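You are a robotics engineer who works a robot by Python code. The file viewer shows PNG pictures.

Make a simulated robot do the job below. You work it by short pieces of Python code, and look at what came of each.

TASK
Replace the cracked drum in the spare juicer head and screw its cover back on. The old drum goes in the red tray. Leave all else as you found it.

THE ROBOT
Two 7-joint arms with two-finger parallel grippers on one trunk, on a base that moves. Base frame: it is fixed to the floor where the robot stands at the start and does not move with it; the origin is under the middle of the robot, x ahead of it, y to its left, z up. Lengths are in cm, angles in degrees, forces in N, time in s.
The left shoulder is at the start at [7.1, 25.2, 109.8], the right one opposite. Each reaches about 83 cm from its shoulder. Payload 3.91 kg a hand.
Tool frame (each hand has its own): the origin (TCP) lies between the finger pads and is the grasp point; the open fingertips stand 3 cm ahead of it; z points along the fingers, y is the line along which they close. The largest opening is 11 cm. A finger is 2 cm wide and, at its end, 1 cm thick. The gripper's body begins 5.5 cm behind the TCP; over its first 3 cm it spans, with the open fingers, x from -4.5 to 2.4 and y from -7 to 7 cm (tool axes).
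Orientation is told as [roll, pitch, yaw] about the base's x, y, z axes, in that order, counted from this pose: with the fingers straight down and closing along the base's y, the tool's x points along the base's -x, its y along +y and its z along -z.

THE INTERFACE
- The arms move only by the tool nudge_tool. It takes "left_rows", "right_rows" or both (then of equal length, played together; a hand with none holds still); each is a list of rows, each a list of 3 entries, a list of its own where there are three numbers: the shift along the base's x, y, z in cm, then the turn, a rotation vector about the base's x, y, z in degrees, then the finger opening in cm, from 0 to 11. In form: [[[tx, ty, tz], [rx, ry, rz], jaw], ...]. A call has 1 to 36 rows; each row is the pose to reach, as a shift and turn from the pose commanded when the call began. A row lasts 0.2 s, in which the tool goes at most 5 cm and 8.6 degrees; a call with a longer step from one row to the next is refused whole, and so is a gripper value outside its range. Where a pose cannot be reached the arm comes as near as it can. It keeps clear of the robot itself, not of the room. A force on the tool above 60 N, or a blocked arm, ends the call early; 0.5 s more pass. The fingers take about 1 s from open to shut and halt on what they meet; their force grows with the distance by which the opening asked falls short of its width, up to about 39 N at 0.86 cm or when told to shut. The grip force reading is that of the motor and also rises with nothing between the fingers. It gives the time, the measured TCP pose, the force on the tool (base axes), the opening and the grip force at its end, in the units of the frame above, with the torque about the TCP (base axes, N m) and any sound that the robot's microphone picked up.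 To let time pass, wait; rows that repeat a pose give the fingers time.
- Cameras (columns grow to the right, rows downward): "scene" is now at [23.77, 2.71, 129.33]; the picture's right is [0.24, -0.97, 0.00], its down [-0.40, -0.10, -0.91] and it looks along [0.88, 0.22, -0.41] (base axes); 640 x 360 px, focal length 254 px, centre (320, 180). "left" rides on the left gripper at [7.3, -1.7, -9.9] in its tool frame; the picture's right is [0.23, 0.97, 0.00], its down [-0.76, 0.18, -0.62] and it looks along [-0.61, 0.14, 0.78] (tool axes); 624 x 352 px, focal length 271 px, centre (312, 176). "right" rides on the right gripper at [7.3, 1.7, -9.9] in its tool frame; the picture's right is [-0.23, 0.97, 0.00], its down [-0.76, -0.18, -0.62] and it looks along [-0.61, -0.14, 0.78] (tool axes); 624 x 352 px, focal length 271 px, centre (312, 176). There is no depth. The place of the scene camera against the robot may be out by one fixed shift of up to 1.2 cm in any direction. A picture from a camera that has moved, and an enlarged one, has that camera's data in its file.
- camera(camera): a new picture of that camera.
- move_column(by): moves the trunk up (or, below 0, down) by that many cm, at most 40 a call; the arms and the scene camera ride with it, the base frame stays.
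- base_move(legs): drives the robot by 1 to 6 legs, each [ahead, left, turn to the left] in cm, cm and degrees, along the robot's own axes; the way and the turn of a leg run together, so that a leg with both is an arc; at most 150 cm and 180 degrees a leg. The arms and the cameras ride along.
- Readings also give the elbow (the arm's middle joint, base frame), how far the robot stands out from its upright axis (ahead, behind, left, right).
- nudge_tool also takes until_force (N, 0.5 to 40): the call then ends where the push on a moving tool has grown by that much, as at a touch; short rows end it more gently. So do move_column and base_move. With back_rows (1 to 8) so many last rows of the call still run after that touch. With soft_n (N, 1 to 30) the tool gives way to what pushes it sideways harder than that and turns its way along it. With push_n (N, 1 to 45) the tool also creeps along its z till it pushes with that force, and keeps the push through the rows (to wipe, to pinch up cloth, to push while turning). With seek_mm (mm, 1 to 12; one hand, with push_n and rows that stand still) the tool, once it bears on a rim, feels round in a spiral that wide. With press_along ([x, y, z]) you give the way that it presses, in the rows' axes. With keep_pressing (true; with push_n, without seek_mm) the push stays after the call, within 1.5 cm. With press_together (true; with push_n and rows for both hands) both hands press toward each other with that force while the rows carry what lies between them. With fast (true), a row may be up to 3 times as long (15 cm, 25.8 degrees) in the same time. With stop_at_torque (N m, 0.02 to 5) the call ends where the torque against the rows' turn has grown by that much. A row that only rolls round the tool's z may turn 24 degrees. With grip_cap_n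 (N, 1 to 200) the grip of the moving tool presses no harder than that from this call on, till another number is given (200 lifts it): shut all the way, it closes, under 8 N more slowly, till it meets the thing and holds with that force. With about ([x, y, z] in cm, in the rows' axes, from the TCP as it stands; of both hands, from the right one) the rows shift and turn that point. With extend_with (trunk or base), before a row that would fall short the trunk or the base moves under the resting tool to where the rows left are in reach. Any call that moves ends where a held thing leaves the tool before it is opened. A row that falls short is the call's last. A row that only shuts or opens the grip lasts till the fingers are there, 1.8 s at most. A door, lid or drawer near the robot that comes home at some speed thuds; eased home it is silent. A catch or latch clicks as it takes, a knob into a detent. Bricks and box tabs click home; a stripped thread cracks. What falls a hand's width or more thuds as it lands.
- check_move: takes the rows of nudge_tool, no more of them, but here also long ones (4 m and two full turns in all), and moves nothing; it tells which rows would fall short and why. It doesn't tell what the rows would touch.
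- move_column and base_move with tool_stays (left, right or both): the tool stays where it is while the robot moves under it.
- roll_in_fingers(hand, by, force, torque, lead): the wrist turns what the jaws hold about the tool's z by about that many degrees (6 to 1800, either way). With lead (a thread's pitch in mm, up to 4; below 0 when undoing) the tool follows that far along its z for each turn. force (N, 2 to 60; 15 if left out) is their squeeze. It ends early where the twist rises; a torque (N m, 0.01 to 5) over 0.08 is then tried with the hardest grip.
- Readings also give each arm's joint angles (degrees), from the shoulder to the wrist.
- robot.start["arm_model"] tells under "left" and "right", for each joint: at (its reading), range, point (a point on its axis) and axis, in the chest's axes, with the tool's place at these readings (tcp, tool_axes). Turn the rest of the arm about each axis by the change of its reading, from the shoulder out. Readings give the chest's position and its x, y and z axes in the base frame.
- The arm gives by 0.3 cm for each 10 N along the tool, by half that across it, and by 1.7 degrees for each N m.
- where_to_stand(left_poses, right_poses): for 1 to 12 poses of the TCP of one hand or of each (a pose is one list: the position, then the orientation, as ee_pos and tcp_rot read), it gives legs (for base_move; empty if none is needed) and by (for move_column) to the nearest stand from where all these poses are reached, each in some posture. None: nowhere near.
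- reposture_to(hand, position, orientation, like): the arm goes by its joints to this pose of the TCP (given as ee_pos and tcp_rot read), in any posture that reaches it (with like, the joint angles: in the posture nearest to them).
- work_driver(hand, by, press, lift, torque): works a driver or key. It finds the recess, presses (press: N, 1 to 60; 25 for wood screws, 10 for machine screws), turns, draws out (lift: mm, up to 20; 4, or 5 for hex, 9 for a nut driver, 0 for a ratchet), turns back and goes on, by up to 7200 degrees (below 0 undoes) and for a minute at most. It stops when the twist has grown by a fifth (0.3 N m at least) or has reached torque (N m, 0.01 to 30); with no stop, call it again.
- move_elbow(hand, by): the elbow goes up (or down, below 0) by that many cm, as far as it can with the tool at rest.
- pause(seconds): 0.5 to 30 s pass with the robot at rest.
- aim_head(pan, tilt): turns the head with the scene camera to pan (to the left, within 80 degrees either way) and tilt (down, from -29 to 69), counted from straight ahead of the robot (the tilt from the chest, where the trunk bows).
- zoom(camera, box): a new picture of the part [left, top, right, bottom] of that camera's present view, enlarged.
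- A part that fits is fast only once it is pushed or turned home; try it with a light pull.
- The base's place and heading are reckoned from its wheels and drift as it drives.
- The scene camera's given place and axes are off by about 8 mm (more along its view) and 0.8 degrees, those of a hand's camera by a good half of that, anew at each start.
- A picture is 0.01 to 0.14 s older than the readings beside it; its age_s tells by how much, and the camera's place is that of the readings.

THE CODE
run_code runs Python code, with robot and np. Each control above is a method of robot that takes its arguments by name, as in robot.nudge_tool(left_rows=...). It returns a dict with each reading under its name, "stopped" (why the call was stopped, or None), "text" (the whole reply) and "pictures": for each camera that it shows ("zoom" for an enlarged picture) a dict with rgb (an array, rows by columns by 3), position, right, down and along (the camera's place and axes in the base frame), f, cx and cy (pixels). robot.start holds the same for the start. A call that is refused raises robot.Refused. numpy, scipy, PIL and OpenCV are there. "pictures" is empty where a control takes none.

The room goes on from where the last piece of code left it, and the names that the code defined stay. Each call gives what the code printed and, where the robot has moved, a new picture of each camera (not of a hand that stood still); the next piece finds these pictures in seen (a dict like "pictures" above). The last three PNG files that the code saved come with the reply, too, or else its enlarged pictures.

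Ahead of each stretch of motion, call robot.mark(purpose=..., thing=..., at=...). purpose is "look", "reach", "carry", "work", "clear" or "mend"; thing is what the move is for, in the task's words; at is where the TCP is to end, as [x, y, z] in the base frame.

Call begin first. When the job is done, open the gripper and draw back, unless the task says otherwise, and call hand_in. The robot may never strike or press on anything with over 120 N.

Request:
begin()

```text
The code runs in /workdir/runs/start0.
time_s: 0.0
left_ee_pos: [34.49, 31.65, 104.0]
left_tcp_rot: [0.2, -0.1, 0.2]
left_contact_force: [-0.4, -0.4, -0.3]
left_ft_torque: [-0.01, 0.0, -0.01]
left_finger_gap: 11.0
left_grasp_force: 0.2
left_joint angles: [13.5, 115.3, 34.8, 133.1, 118.7, -85.0, 53.1]
left_elbow: [13.81, 54.43, 124.27]
right_ee_pos: [29.92, -0.72, 113.88]
right_tcp_rot: [0.0, 0.0, 0.1]
right_contact_force: [-0.8, 0.1, -0.6]
right_ft_torque: [0.01, 0.01, -0.01]
right_finger_gap: 10.99
right_grasp_force: 0.0
right_joint angles: [139.4, 10.1, -64.0, 112.3, -59.8, 107.9, -68.5]
right_elbow: [38.08, -28.58, 122.11]
trunk travel left (down, up): [-36.2, 15.2]
robot x, y, heading: [0.06, -0.15, -0.1]
stands out: [45.5, 30.3, 62.3, 35.4]
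chest position: [5.33, -0.01, 110.86]
chest axes: [[0.8667, 0.0, -0.4989], [0.0, 1.0, 0.0], [0.4989, 0.0, 0.8667]]
head pan, tilt: [13.9, 24.3]
at 0 s; pictures: scene, right, left
```

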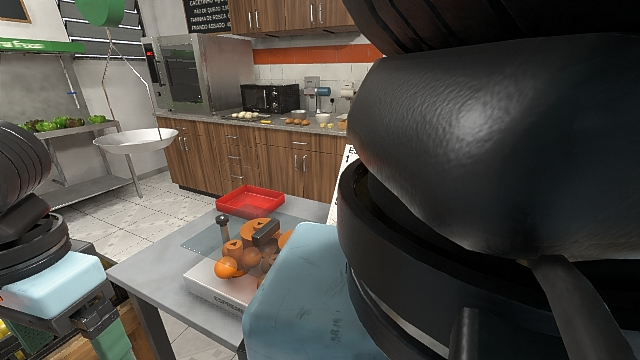

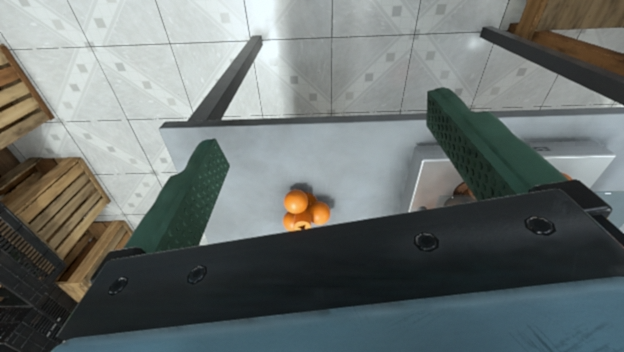

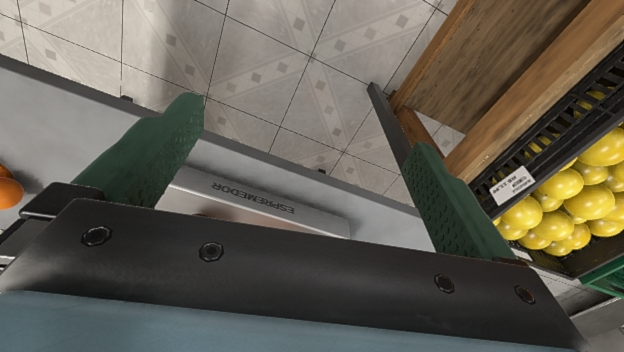

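```python
import json
s=robot.start
print({k:v for k,v in s.items() if k not in('pictures','text','arm_model')})
print(s['arm_model'])
for k,p in s['pictures'].items(): print(k,{a:b for a,b in p.items() if a!='rgb'})
z=robot.zoom(camera='scene',box=[160,170,360,320])
print(z['text'])
```

```text
{'stopped': None, 'time_s': 0.0, 'left_ee_pos': [34.49, 31.65, 104.0], 'left_tcp_rot': [0.2, -0.1, 0.2], 'left_contact_force': [-0.4, -0.4, -0.3], 'left_ft_torque': [-0.01, 0.0, -0.01], 'left_finger_gap': 11.0, 'left_grasp_force': 0.2, 'left_joint angles': [13.5, 115.3, 34.8, 133.1, 118.7, -85.0, 53.1], 'left_elbow': [13.81, 54.43, 124.27], 'right_ee_pos': [29.92, -0.72, 113.88], 'right_tcp_rot': [0.0, 0.0, 0.1], 'right_contact_force': [-0.8, 0.1, -0.6], 'right_ft_torque': [0.01, 0.01, -0.01], 'right_finger_gap': 10.99, 'right_grasp_force': 0.0, 'right_joint angles': [139.4, 10.1, -64.0, 112.3, -59.8, 107.9, -68.5], 'right_elbow': [38.08, -28.58, 122.11], 'trunk travel left (down, up)': [-36.2, 15.2], 'robot x, y, heading': [0.06, -0.15, -0.1], 'stands out': [45.5, 30.3, 62.3, 35.4], 'chest position': [5.33, -0.01, 110.86], 'chest axes': [[0.8667, 0.0, -0.4989], [0.0, 1.0, 0.0], [0.4989, 0.0, 0.8667]], 'head pan, tilt': [13.9, 24.3]}
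{'left': {'at': [13.49, 115.28, 34.84, 133.1, 118.7, -84.96, 53.13], 'range': [[-66.0, 170.0], [-23.0, 147.0], [-147.0, 147.0], [2.0, 144.0], [-164.0, 164.0], [-115.0, 115.0], [-172.0, 172.0]], 'point': [[2.0, 18.2, 0.0], [2.0, 25.2, 0.0], [1.01, 34.23, 4.15], [0.72, 54.56, 15.9], [7.42, 48.22, 20.42], [19.18, 31.59, 25.08], [21.93, 31.59, 20.31]], 'axis': [[0.0, -1.0, 0.0], [0.9724, 0.0, 0.2333], [0.0996, -0.9043, -0.4152], [0.7286, 0.3505, -0.5885], [-0.5628, 0.796, -0.2229], [-0.6923, -0.6013, -0.3991], [-0.4994, -0.0001, 0.8664]], 'slides': [False, False, False, False, False, False, False], 'tcp': [28.67, 31.59, 8.62], 'tool_axes': [[-0.8664, -0.0016, -0.4994], [-0.0014, 1.0, -0.0008], [0.4994, 0.0001, -0.8664]]}, 'right': {'at': [139.36, 10.11, -64.01, 112.26, -59.76, 107.86, -68.51], 'range': [[-66.0, 170.0], [-23.0, 147.0], [-147.0, 147.0], [2.0, 144.0], [-164.0, 164.0], [-115.0, 115.0], [-172.0, 172.0]], 'point': [[2.0, -18.2, 0.0], [2.0, -25.2, 0.0], [8.4, -26.95, 7.46], [22.65, -28.39, 26.08], [19.69, -19.17, 29.52], [10.17, -0.67, 31.44], [12.92, -0.67, 26.67]], 'axis': [[0.0, -1.0, 0.0], [0.7589, 0.0, -0.6513], [0.6411, -0.1756, 0.7471], [-0.7322, -0.4314, 0.527], [-0.4555, 0.8855, 0.0919], [-0.8062, -0.3665, -0.4645], [0.4991, 0.0004, -0.8665]], 'slides': [False, False, False, False, False, False, False], 'tcp': [19.66, -0.66, 14.97], 'tool_axes': [[-0.8665, -0.0001, -0.4991], [-0.0003, 1.0, 0.0003], [0.4991, 0.0004, -0.8665]]}}
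scene {'position': array([ 23.77,   2.71, 129.33]), 'right': array([ 0.24  , -0.9708,  0.    ]), 'down': array([-0.4   , -0.0989, -0.9112]), 'along': array([ 0.8846,  0.2187, -0.412 ]), 'f': 253.9, 'cx': 320.0, 'cy': 180.0, 'age_s': 0.137}
right {'position': array([ 22.47,   1.08, 123.78]), 'right': array([ 0.2282,  0.9737, -0.0018]), 'down': array([ 0.7615, -0.1772,  0.6234]), 'along': array([ 0.6066, -0.1436, -0.7818]), 'f': 271.2, 'cx': 312.0, 'cy': 176.0, 'age_s': 0.115}
left {'position': array([ 27.3 ,  29.89, 113.88]), 'right': array([-2.293e-01,  9.734e-01, -3.000e-04]), 'down': array([0.7614, 0.1796, 0.623 ]), 'along': array([ 0.6064,  0.1426, -0.7822]), 'f': 271.2, 'cx': 312.0, 'cy': 176.0, 'age_s': 0.113}
2.40 times; it has an f, cx and cy of its own
at 0 s; pictures: 002_zoom.png
```

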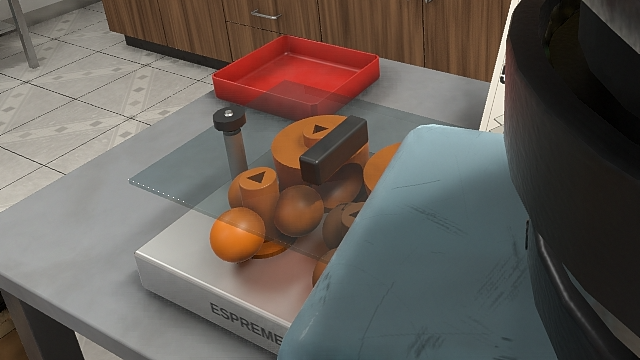

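```python
from scipy.spatial.transform import Rotation as Rot
from PIL import Image
def show(r):
    print({k:v for k,v in r.items() if k not in('pictures','text','arm_model','chest axes','stands out')})
robot.mark(purpose='look',thing='juicer head',at=[32,-27,108])
n=9
rows=[[[2*(i/n),-26*(i/n),-5*(i/n)],[0,0,0],11] for i in range(1,n+1)]
print(robot.check_move(right_rows=rows)['text'])
r=robot.nudge_tool(right_rows=rows); show(r)
r=robot.aim_head(pan=8,tilt=48); show(r)
```

```text
every row is in reach
{'stopped': None, 'time_s': 2.3, 'left_ee_pos': [34.48, 31.65, 103.97], 'left_tcp_rot': [0.2, -0.1, 0.2], 'left_contact_force': [0.0, -0.2, 0.5], 'left_ft_torque': [0.0, 0.01, 0.03], 'left_finger_gap': 11.0, 'left_grasp_force': 0.2, 'left_joint angles': [13.5, 115.3, 34.8, 133.1, 118.7, -85.0, 53.1], 'left_elbow': [13.75, 54.62, 124.11], 'right_ee_pos': [32.04, -26.84, 108.85], 'right_tcp_rot': [0.1, 0.0, 0.1], 'right_contact_force': [-0.2, 0.4, -0.4], 'right_ft_torque': [-0.04, 0.03, -0.03], 'right_finger_gap': 10.99, 'right_grasp_force': 0.0, 'right_joint angles': [139.5, 64.4, -71.4, 133.7, -57.3, 108.8, -103.7], 'right_elbow': [22.89, -54.04, 116.34], "right joints allow a turn about the tool's z of": [280.0, -70.0], 'trunk travel left (down, up)': [-36.2, 15.2], 'robot x, y, heading': [0.06, -0.15, -0.1], 'chest position': [5.34, -0.01, 110.83], 'head pan, tilt': [13.9, 24.3]}
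{'stopped': None, 'time_s': 3.6, 'left_ee_pos': [34.49, 31.65, 104.0], 'left_tcp_rot': [0.2, -0.1, 0.2], 'left_contact_force': [0.3, -0.3, 0.2], 'left_ft_torque': [-0.01, 0.0, 0.0], 'left_finger_gap': 11.0, 'left_grasp_force': 0.0, 'left_joint angles': [13.5, 115.3, 34.9, 133.1, 118.7, -85.0, 53.1], 'left_elbow': [13.89, 54.79, 124.24], 'right_ee_pos': [31.95, -26.81, 108.93], 'right_tcp_rot': [0.0, 0.0, 0.1], 'right_contact_force': [0.5, -0.5, -0.3], 'right_ft_torque': [-0.02, 0.0, -0.03], 'right_finger_gap': 10.99, 'right_grasp_force': 0.1, 'right_joint angles': [139.6, 64.3, -71.3, 133.8, -57.2, 108.9, -103.4], 'right_elbow': [22.51, -53.93, 116.22], 'trunk travel left (down, up)': [-36.2, 15.2], 'robot x, y, heading': [0.06, -0.15, -0.1], 'chest position': [5.34, -0.01, 110.83], 'head pan, tilt': [8.0, 47.9]}
at 4 s; pictures: scene, right
```

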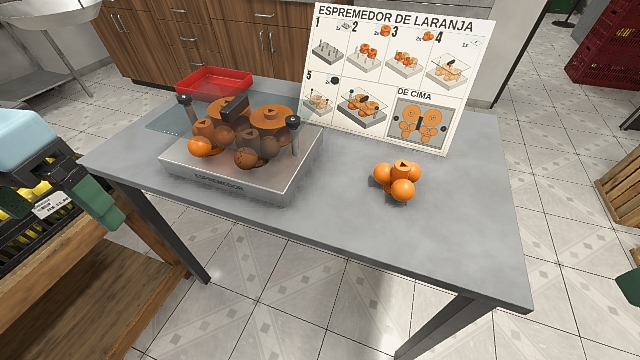

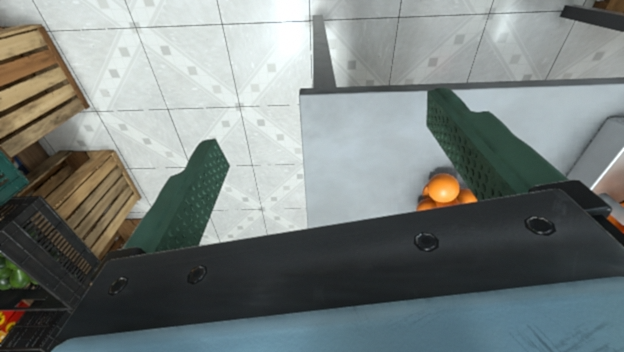

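```python
def Z(cam,box,name,scale=2):
    z=robot.zoom(camera=cam,box=box)
    p=z['pictures']['zoom']
    im=Image.fromarray(p['rgb']); im=im.resize((im.width*scale,im.height*scale),Image.LANCZOS); im.save(name)
    return p
pc=Z('scene',[290,0,510,160],'card.png')
ph=Z('scene',[135,75,335,210],'head.png')
pn=Z('scene',[345,145,452,210],'new.png')
for p in (pc,ph,pn): print({a:b for a,b in p.items() if a!='rgb'},p['rgb'].shape)
```

```text
{'position': array([ 22.13,   1.31, 124.98]), 'right': array([ 0.139 , -0.9903,  0.    ]), 'down': array([-0.7348, -0.1031, -0.6704]), 'along': array([ 0.6639,  0.0932, -0.742 ]), 'f': 571.3, 'cx': 140.0, 'cy': 405.0, 'age_s': 0.137} (360, 640, 3)
{'position': array([ 22.13,   1.31, 124.98]), 'right': array([ 0.139 , -0.9903,  0.    ]), 'down': array([-0.7348, -0.1031, -0.6704]), 'along': array([ 0.6639,  0.0932, -0.742 ]), 'f': 677.1, 'cx': 546.7, 'cy': 280.0, 'age_s': 0.137} (360, 640, 3)
{'position': array([ 22.13,   1.31, 124.98]), 'right': array([ 0.139 , -0.9903,  0.    ]), 'down': array([-0.7348, -0.1031, -0.6704]), 'along': array([ 0.6639,  0.0932, -0.742 ]), 'f': 1406.3, 'cx': -114.8, 'cy': 193.8, 'age_s': 0.137} (360, 640, 3)
at 4 s; pictures: card.png, head.png, new.png
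```

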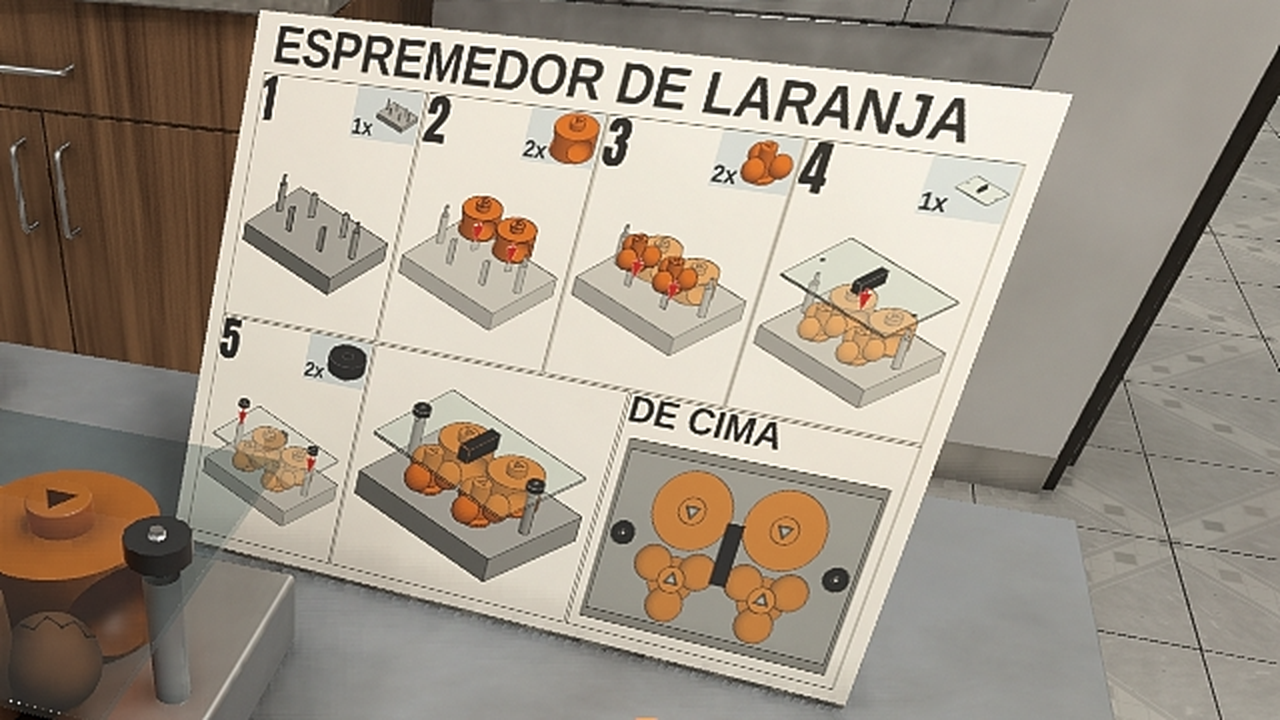

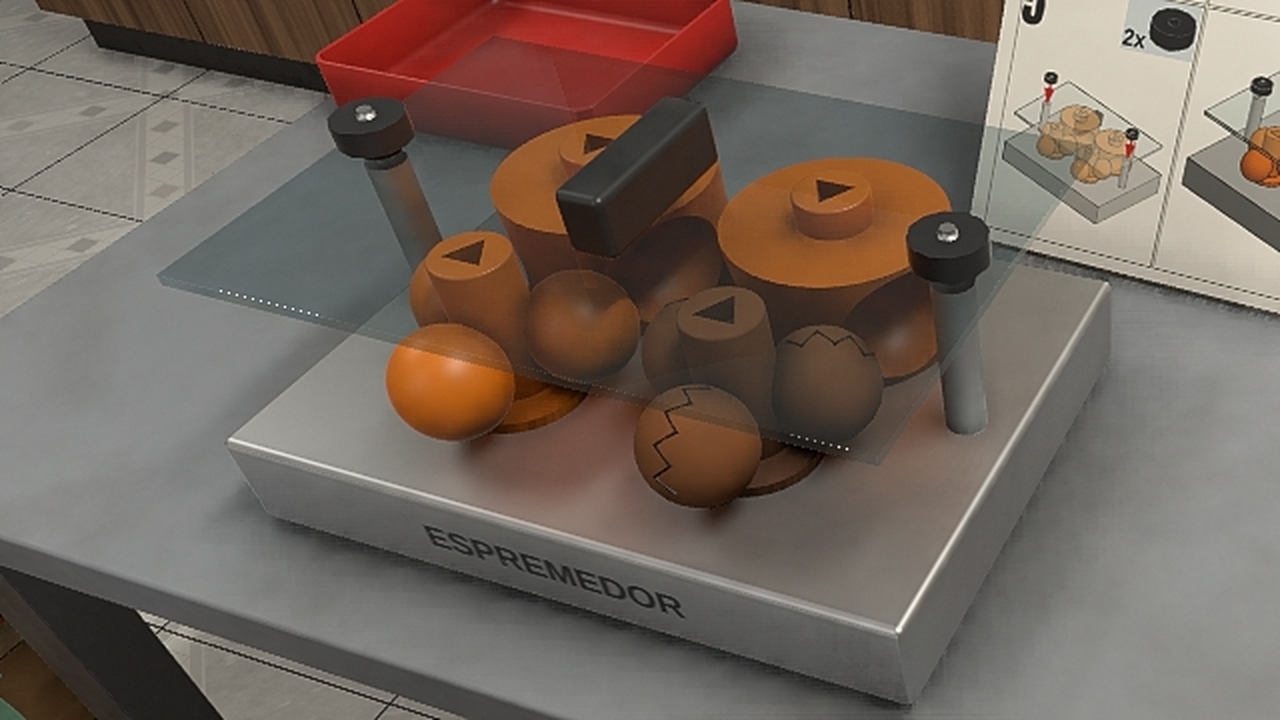

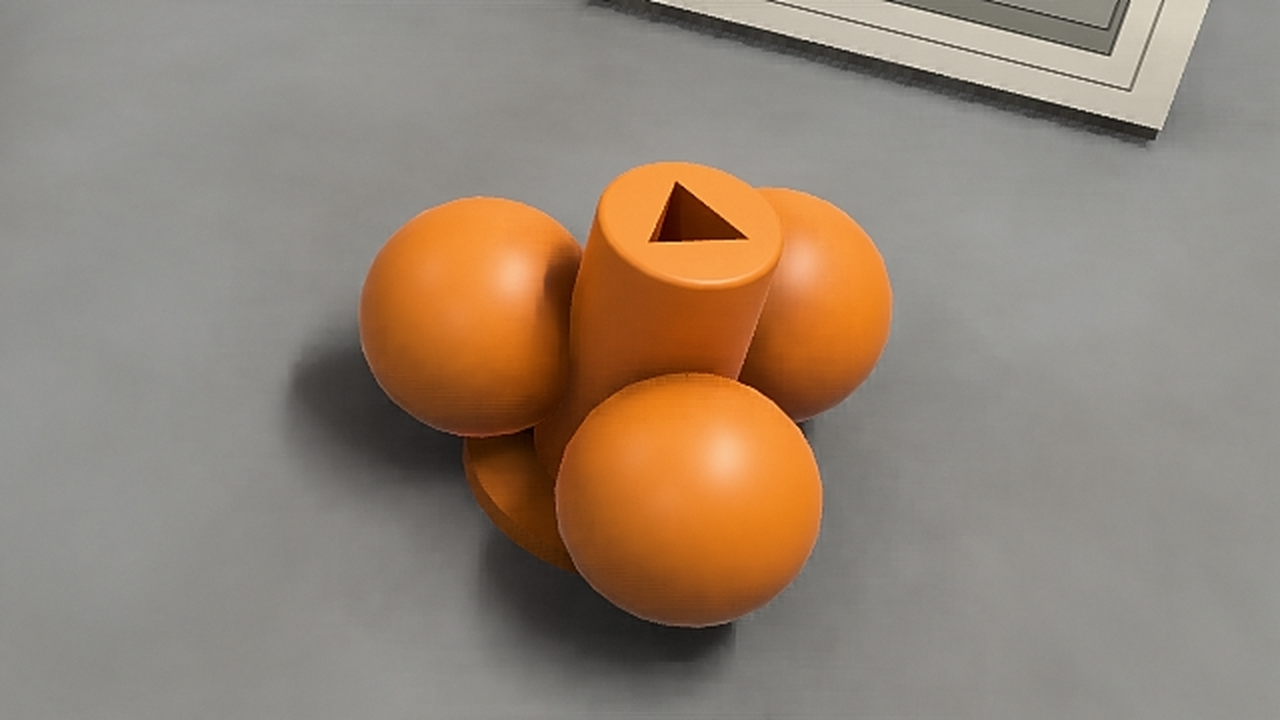

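```python
p=Z('scene',[305,15,425,85],'c1.png')
p=Z('scene',[375,80,475,155],'c2.png')
p=Z('scene',[375,25,485,90],'c3.png')
```

```text
at 4 s; pictures: c1.png, c2.png, c3.png
```

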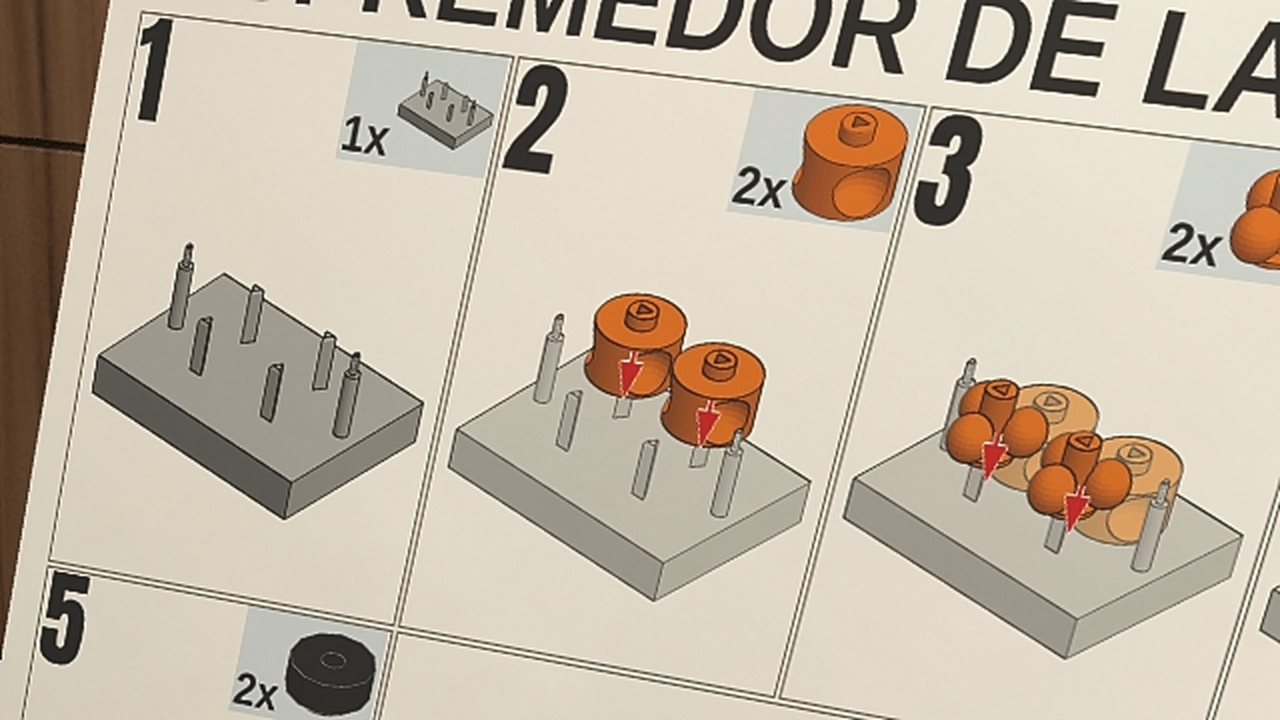

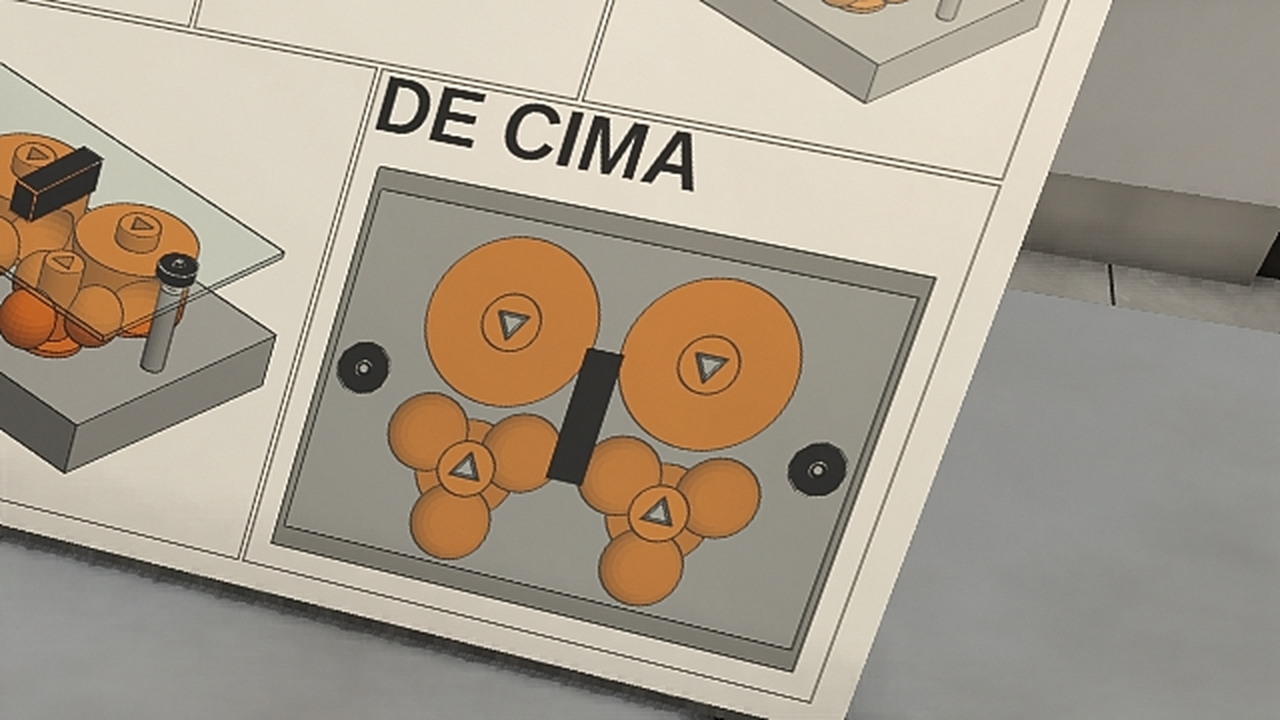

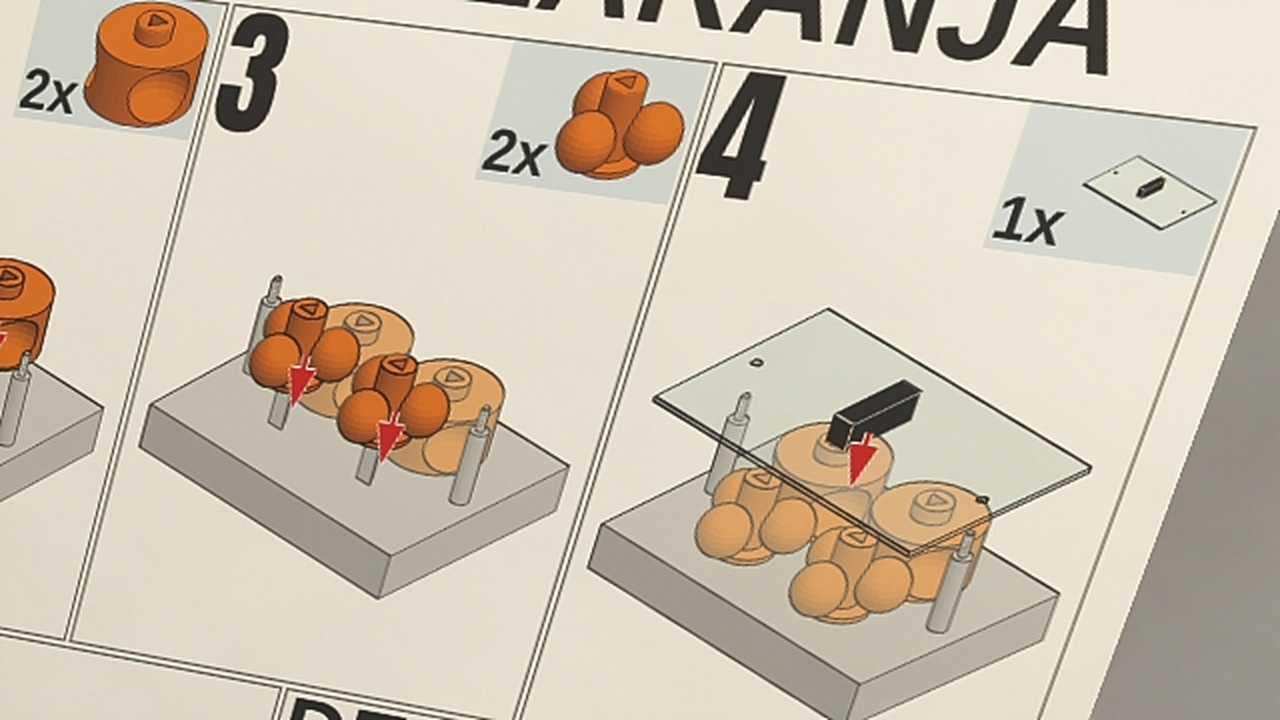

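```python
def ray(p,u,v,scale=1):
    u=(u+0.5)/scale-0.5 if scale!=1 else u; v=(v+0.5)/scale-0.5 if scale!=1 else v
    d=np.array(p['along'])+np.array(p['right'])*(u-p['cx'])/p['f']+np.array(p['down'])*(v-p['cy'])/p['f']
    return np.array(p['position'],float),d/np.linalg.norm(d)
def onz(p,u,v,z,scale=1):
    o,d=ray(p,u,v,scale); return o+d*(z-o[2])/d[2]
def tri(*rays):
    A=np.zeros((3,3));b=np.zeros(3)
    for o,d in rays:
        M=np.eye(3)-np.outer(d,d);A+=M;b+=M@o
    x=np.linalg.solve(A,b)
    return x,[round(float(np.linalg.norm(np.cross(x-o,d))),2) for o,d in rays]
def proj(p,X,scale=1):
    d=np.array(X,float)-p['position']; z=d@p['along']
    u=p['cx']+p['f']*(d@p['right'])/z; v=p['cy']+p['f']*(d@p['down'])/z
    return np.stack([(u+0.5)*scale-0.5,(v+0.5)*scale-0.5],-1)
np.set_printoptions(precision=2,suppress=True)
S0=robot.start['pictures']
S1=robot.camera(camera='scene')['pictures']['scene']
R1=robot.camera(camera='right')['pictures']['right']
L1=robot.camera(camera='left')['pictures']['left']
def big(p,name,scale=2):
    im=Image.fromarray(p['rgb']); im.resize((im.width*scale,im.height*scale),Image.LANCZOS).save(name)
big(S1,'s1.png');big(S0['right'],'r0.png');big(L1,'l1.png')
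```

```text
at 4 s; pictures: s1.png, r0.png, l1.png
```

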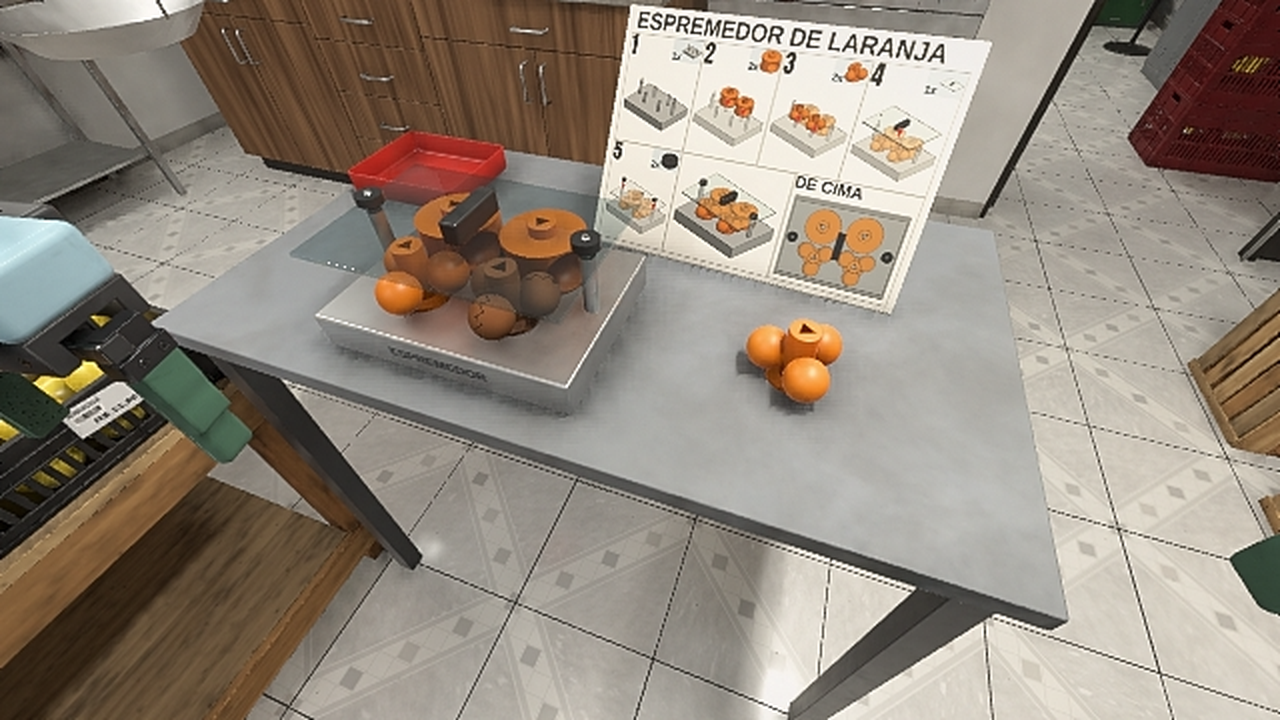

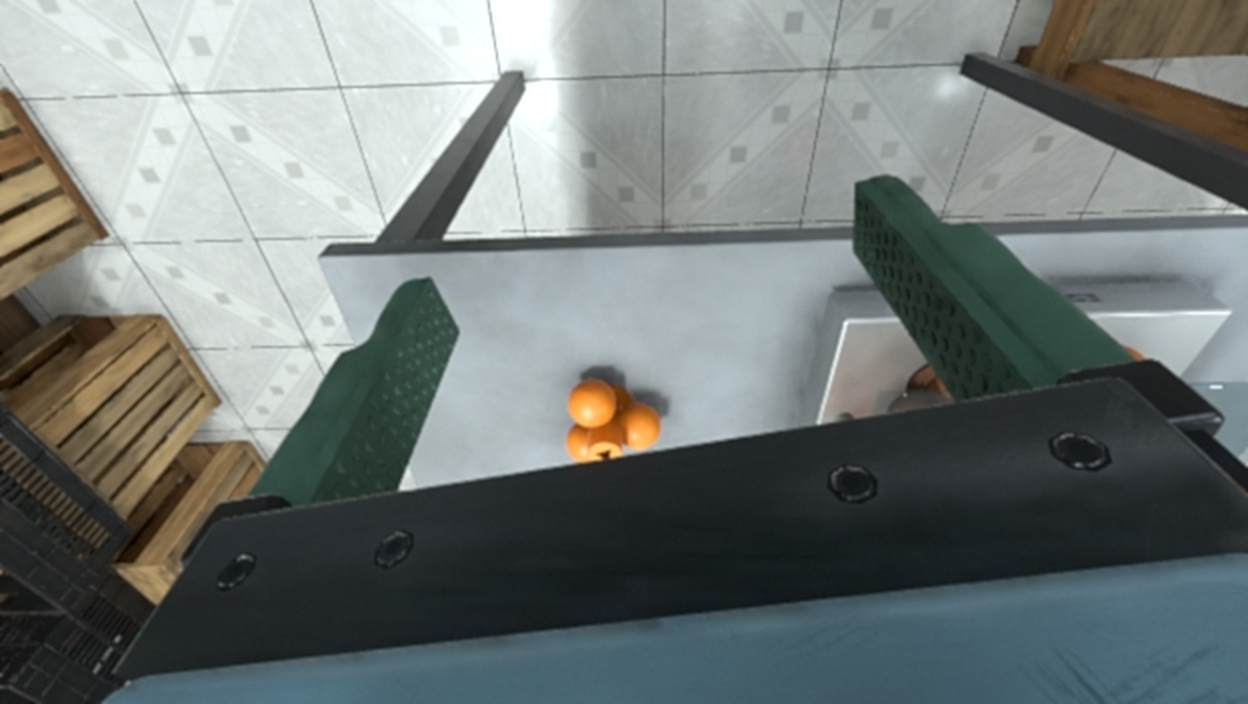

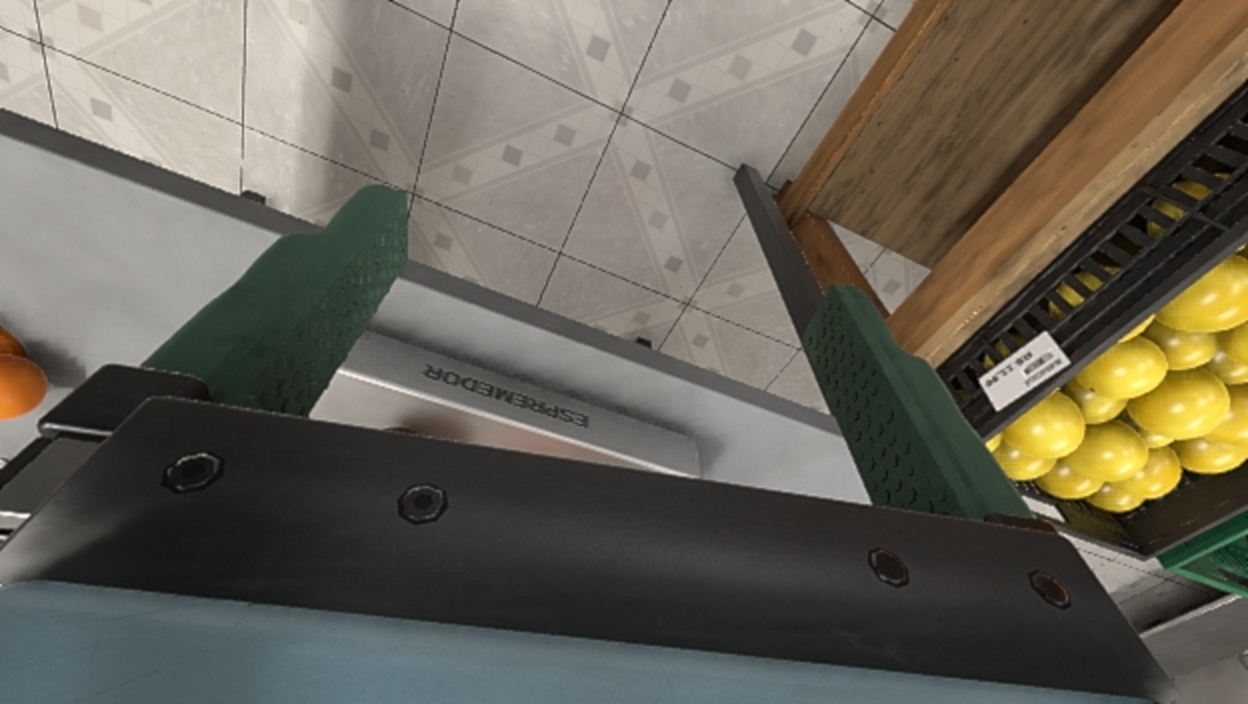

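```python
R0=S0['right']
print('table FR corner',tri(ray(S1,1066,619,2),ray(R0,320,257,2),ray(R1,299.5,94)))
print('base FR top',tri(ray(ph,898,633,2),ray(R0,845,320,2)))
print('base FL top',tri(ray(ph,229,441,2),ray(R0,1230,312,2)))
print('new drum front ball',tri(ray(pn,689,499,2),ray(R0,592,403,2),ray(R1,443.5,188)))
print('base FL bottom',tri(ray(ph,268,514,2),ray(L1,695,440,2)))
for z in (76,77,78,79,80):
    print(z,[onz(S1,u,v,z,2) for u,v in [(1066,619),(158,324),(995,230)]])
```

```text
table FR corner (array([ 38.45, -29.95,  81.95]), [0.2, 0.21, 0.02])
base FR top (array([43.26,  9.41, 97.75]), [0.03, 0.03])
base FL top (array([ 41.77,  23.95, 103.94]), [0.06, 0.06])
new drum front ball (array([ 57.59, -10.67,  85.35]), [0.32, 0.19, 0.19])
base FL bottom (array([58.59, 43.26, 82.54]), [0.62, 0.62])
76 [array([ 40.5 , -34.37,  76.  ]), array([63.4 , 74.84, 76.  ]), array([103.79, -47.84,  76.  ])]
77 [array([ 40.13, -33.64,  77.  ]), array([62.56, 73.34, 77.  ]), array([102.12, -46.83,  77.  ])]
78 [array([ 39.75, -32.91,  78.  ]), array([61.72, 71.84, 78.  ]), array([100.45, -45.83,  78.  ])]
79 [array([ 39.38, -32.18,  79.  ]), array([60.88, 70.34, 79.  ]), array([ 98.78, -44.83,  79.  ])]
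80 [array([ 39.  , -31.45,  80.  ]), array([60.03, 68.84, 80.  ]), array([ 97.12, -43.82,  80.  ])]
at 4 s; pictures: none, as the robot has not moved
```

```python
pa=Z('scene',[140,85,247,145],'a.png')
pb=Z('scene',[235,105,342,165],'b.png')
pd=Z('scene',[205,150,312,210],'d.png')
for z in (82,):
    print(z,[onz(S1,u,v,z,2) for u,v in [(1066,619),(158,324),(995,230),(891,314),(600,243)]])
    print([onz(ph,u,v,z,2) for u,v in [(268,514),(908,706),(1108,355)]])
for z in (86,86.5,87):
    print([onz(ph,u,v,z,2) for u,v in [(229,441),(898,633),(1109,283)]])
```

```text
82 [array([ 38.25, -30.  ,  82.  ]), array([58.35, 65.83, 82.  ]), array([ 93.78, -41.82,  82.  ]), array([ 72.63, -23.06,  82.  ]), array([82.39, 15.67, 82.  ])]
[array([58.26, 43.2 , 82.  ]), array([52.01, 12.82, 82.  ]), array([74.28,  7.92, 82.  ])]
[array([58.66, 43.26, 86.  ]), array([52.42, 12.88, 86.  ]), array([74.74,  7.97, 86.  ])]
[array([58.19, 42.72, 86.5 ]), array([52.03, 12.73, 86.5 ]), array([74.06,  7.88, 86.5 ])]
[array([57.73, 42.18, 87.  ]), array([51.64, 12.59, 87.  ]), array([73.39,  7.8 , 87.  ])]
at 4 s; pictures: a.png, b.png, d.png
```

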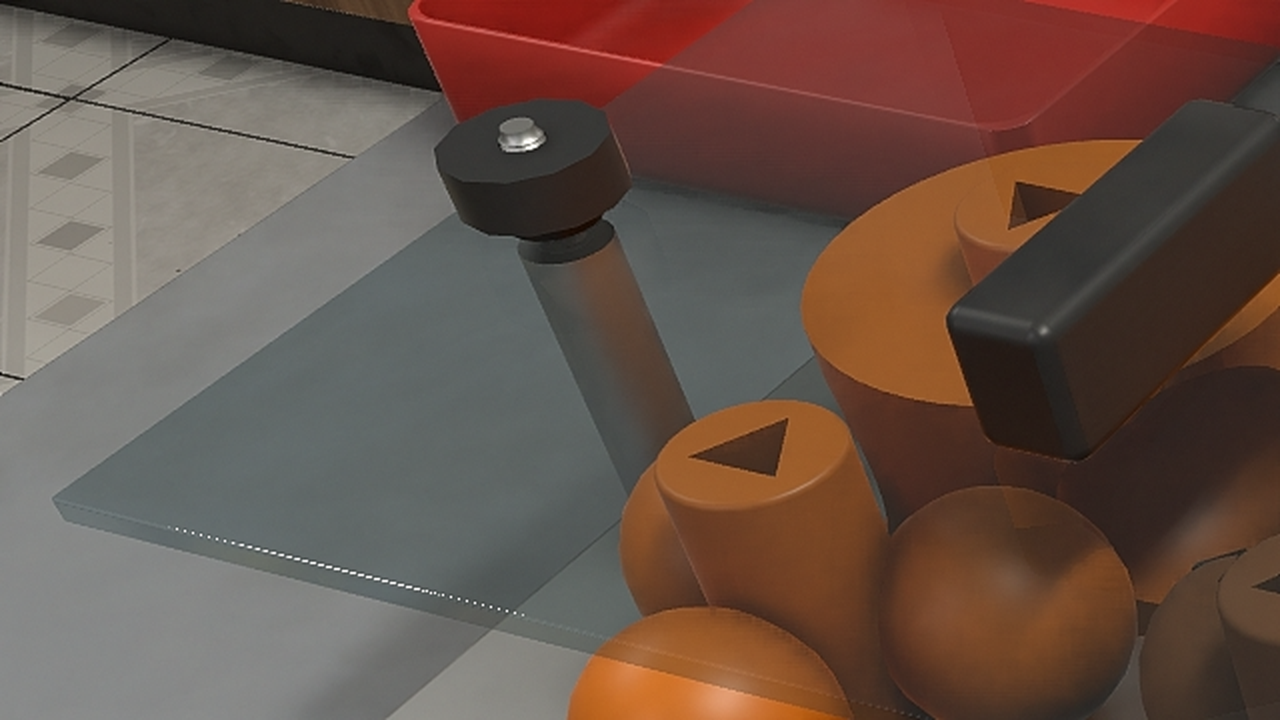

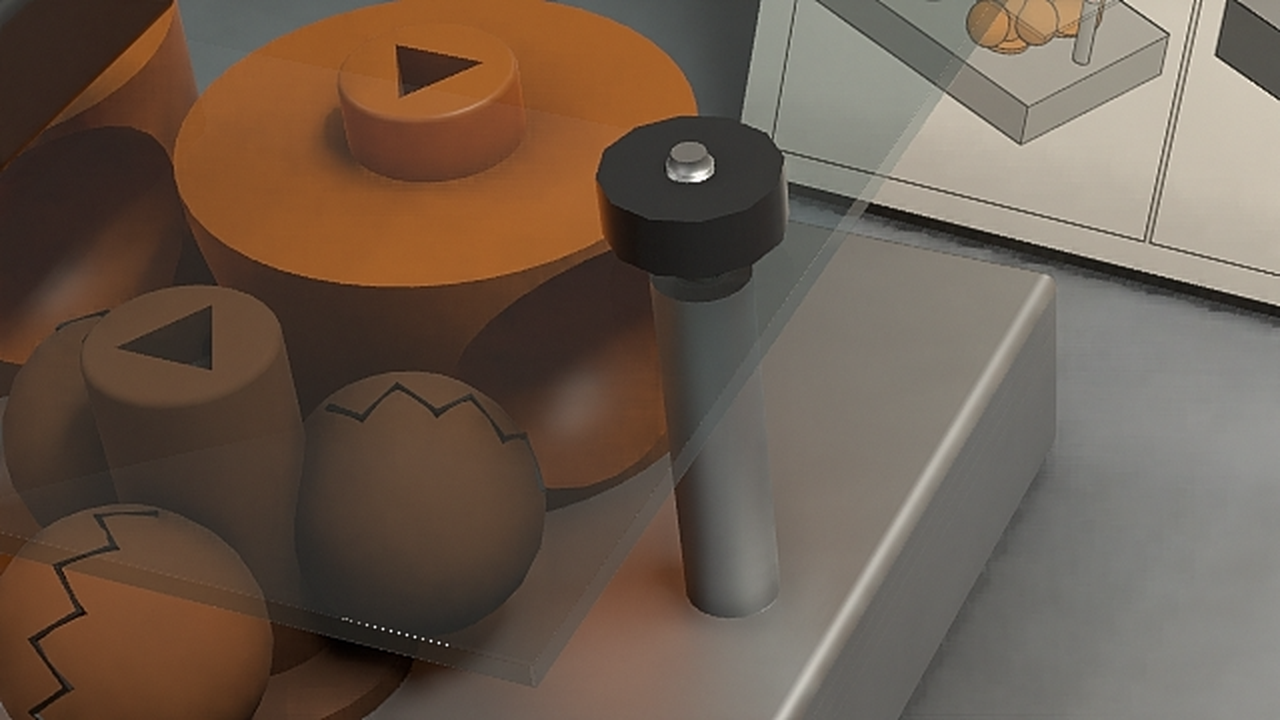

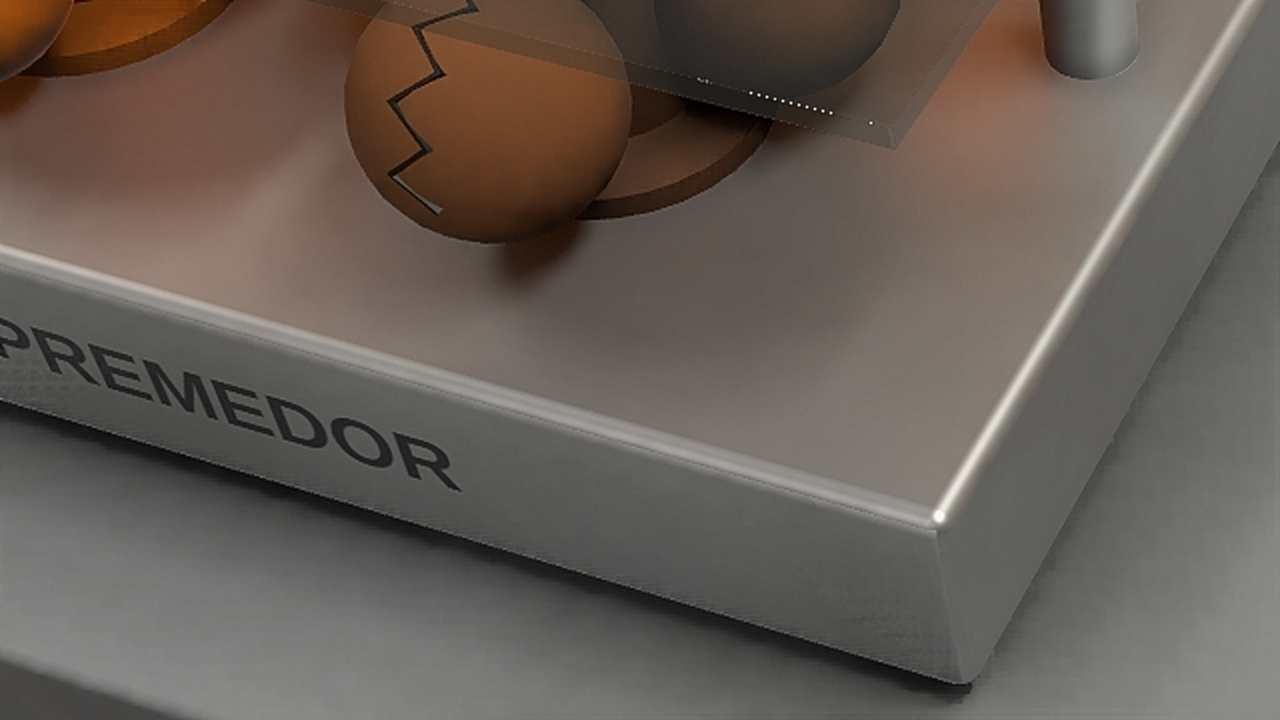

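```python
def onvert(p,u,v,xy,scale=2):
    o,d=ray(p,u,v,scale); t=((np.array(xy[:2])-o[:2])@d[:2])/(d[:2]@d[:2]); return o+t*d
pr=onz(pb,732,592,86.3,2);print('post R bottom',pr)
for nm,(u,v) in dict(studtop=(688,152),nuttop=(690,167),posttop=(701,275)).items(): print(nm,onvert(pb,u,v,pr))
zt=onvert(pb,690,167,pr)[2]
print('nut L top',onz(pa,522,140,zt,2),'nut R', onz(pb,690,167,zt,2))
print('nut dia',np.linalg.norm(onz(pb,597,178,zt,2)-onz(pb,784,156,zt,2)))
print('stud dia',np.linalg.norm(onz(pb,666,167,zt,2)-onz(pb,714,165,zt,2)))
f=onz(pb,686,222,zt,2);print('nut front',f,onvert(pb,690,279,f))
for z in (96,96.5,97):
    print(z,'cover',onz(pa,52,498,z,2),onz(pb,530,664,z,2),onz(ph,1085,140,z,2))
    print('handle bottom',onz(pa,988,441,z,2),onz(pa,1085,461,z,2),onz(ph,719,165,z,2))
h=onz(pa,1085,461,96.5,2);print(onvert(pa,1043,333,h))
print('tray',[onz(S1,u,v,86,2) for u,v in [(349,174),(412,131),(504,146),(456,191)]])
print('new drum', onz(pn,590,470,82.4,2))
for z in (90,91,92): print(z,onz(pn,690,222,z,2),np.linalg.norm(onz(pn,596,212,z,2)-onz(pn,783,235,z,2)))
for z in (94.5,95,95.5): print('old',onz(pb,181,345,z,2),'other',onz(pa,753,453,z,2))
# first view
Pz0=z0=None
```

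```text
post R bottom [63.73 12.59 86.3 ]
studtop [63.71 12.63 96.05]
nuttop [63.72 12.63 95.75]
posttop [63.72 12.61 93.58]
nut L top [68.66 38.23 95.75] nut R [63.72 12.63 95.75]
nut dia 3.118192212366827
stud dia 0.7938289922576494
nut front [62.2  12.37 95.75] [62.19 12.39 94.63]
96 cover [56.99 39.91 96.  ] [51.46 12.23 96.  ] [70.51  8.46 96.  ]
handle bottom [60.52 25.79 96.  ] [60.22 24.03 96.  ] [66.7 22.4 96. ]
96.5 cover [56.39 39.24 96.5 ] [50.95 12.04 96.5 ] [69.67  8.34 96.5 ]
handle bottom [59.86 25.37 96.5 ] [59.56 23.64 96.5 ] [65.93 22.03 96.5 ]
97 cover [55.78 38.58 97.  ] [50.45 11.85 97.  ] [68.84  8.21 97.  ]
handle bottom [59.2  24.95 97.  ] [58.9  23.25 97.  ] [65.16 21.67 97.  ]
[59.55 23.66 98.84]
tray [array([89.27, 56.31, 86.  ]), array([105.01,  53.29,  86.  ]), array([101.73,  35.54,  86.  ]), array([86.72, 37.97, 86.  ])]
new drum [60.32 -9.77 82.4 ]
90 [59.62 -9.86 90.  ] 3.2348685310656293
91 [58.54 -9.54 91.  ] 3.1423908715154414
92 [57.47 -9.22 92.  ] 3.0499132119652526
old [59.49 20.23 94.5 ] other [61.62 30.88 94.5 ]
old [58.88 19.92 95.  ] other [60.98 30.39 95.  ]
old [58.26 19.61 95.5 ] other [60.33 29.91 95.5 ]
at 4 s; pictures: none, as the robot has not moved
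```

```python
for z in (94.1,):
    print(z,'cover',onz(pa,52,498,z,2),onz(pb,530,664,z,2),onz(ph,1085,140,z,2))
    print('handle bottom',onz(pa,988,441,z,2),onz(pa,1085,461,z,2),onz(ph,719,165,z,2))
h=onz(pa,1085,461,94.1,2);print(onvert(pa,1043,333,h))
print('legs',onz(S1,415,567,0,2),onz(S1,375,556,0,2),onz(S1,795,718,0,2))
print('pan',tri(ray(S0['scene'],178,131),ray(S1,103,0)))
print('card top',tri(ray(S0['scene'],347,145),ray(S1,631,5,2)))
Lp=[[68.7,38.2,97.5,0,0,-12],[68.7,38.2,104,0,0,-12],[61,21,94.5,0,0,-12],[61,21,106,0,0,-12],[95,45.5,91,0,0,-12],[95,45.5,102,0,0,-12],[59.8,-9.9,91,0,0,-30],[59.8,-9.9,106,0,0,-30]]
Rp=[[63.7,12.6,97.5,0,0,-12],[66.2,25.4,97.5,0,0,-12],[66.2,25.4,106,0,0,-12],[45,-30,106,0,0,-12]]
print(robot.where_to_stand(left_poses=Lp,right_poses=Rp)['text'])
Lp2=[p for p in Lp if p[0]<90]
print(robot.where_to_stand(left_poses=Lp2,right_poses=Rp)['text'])
print(r['stands out'])
pt=Z('scene',[165,55,272,115],'t.png')
```

```text
94.1 cover [59.27 42.44 94.1 ] [53.38 12.95 94.1 ] [73.68  8.93 94.1 ]
handle bottom [63.04 27.4  94.1 ] [62.71 25.52 94.1 ] [69.62 23.78 94.1 ]
[62.7  25.55 96.64]
legs [59.5 61.8  0. ] [60.66 72.7   0.  ] [ 41.58 -27.59   0.  ]
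pan (array([152.58, 124.73,  92.45]), [0.37, 0.37])
card top (array([ 94.02,  12.33, 108.4 ]), [0.24, 0.24])
legs: None
by: None
legs: None
by: None
[39.7, 30.3, 62.3, 60.8]
at 4 s; pictures: scene, t.png
```

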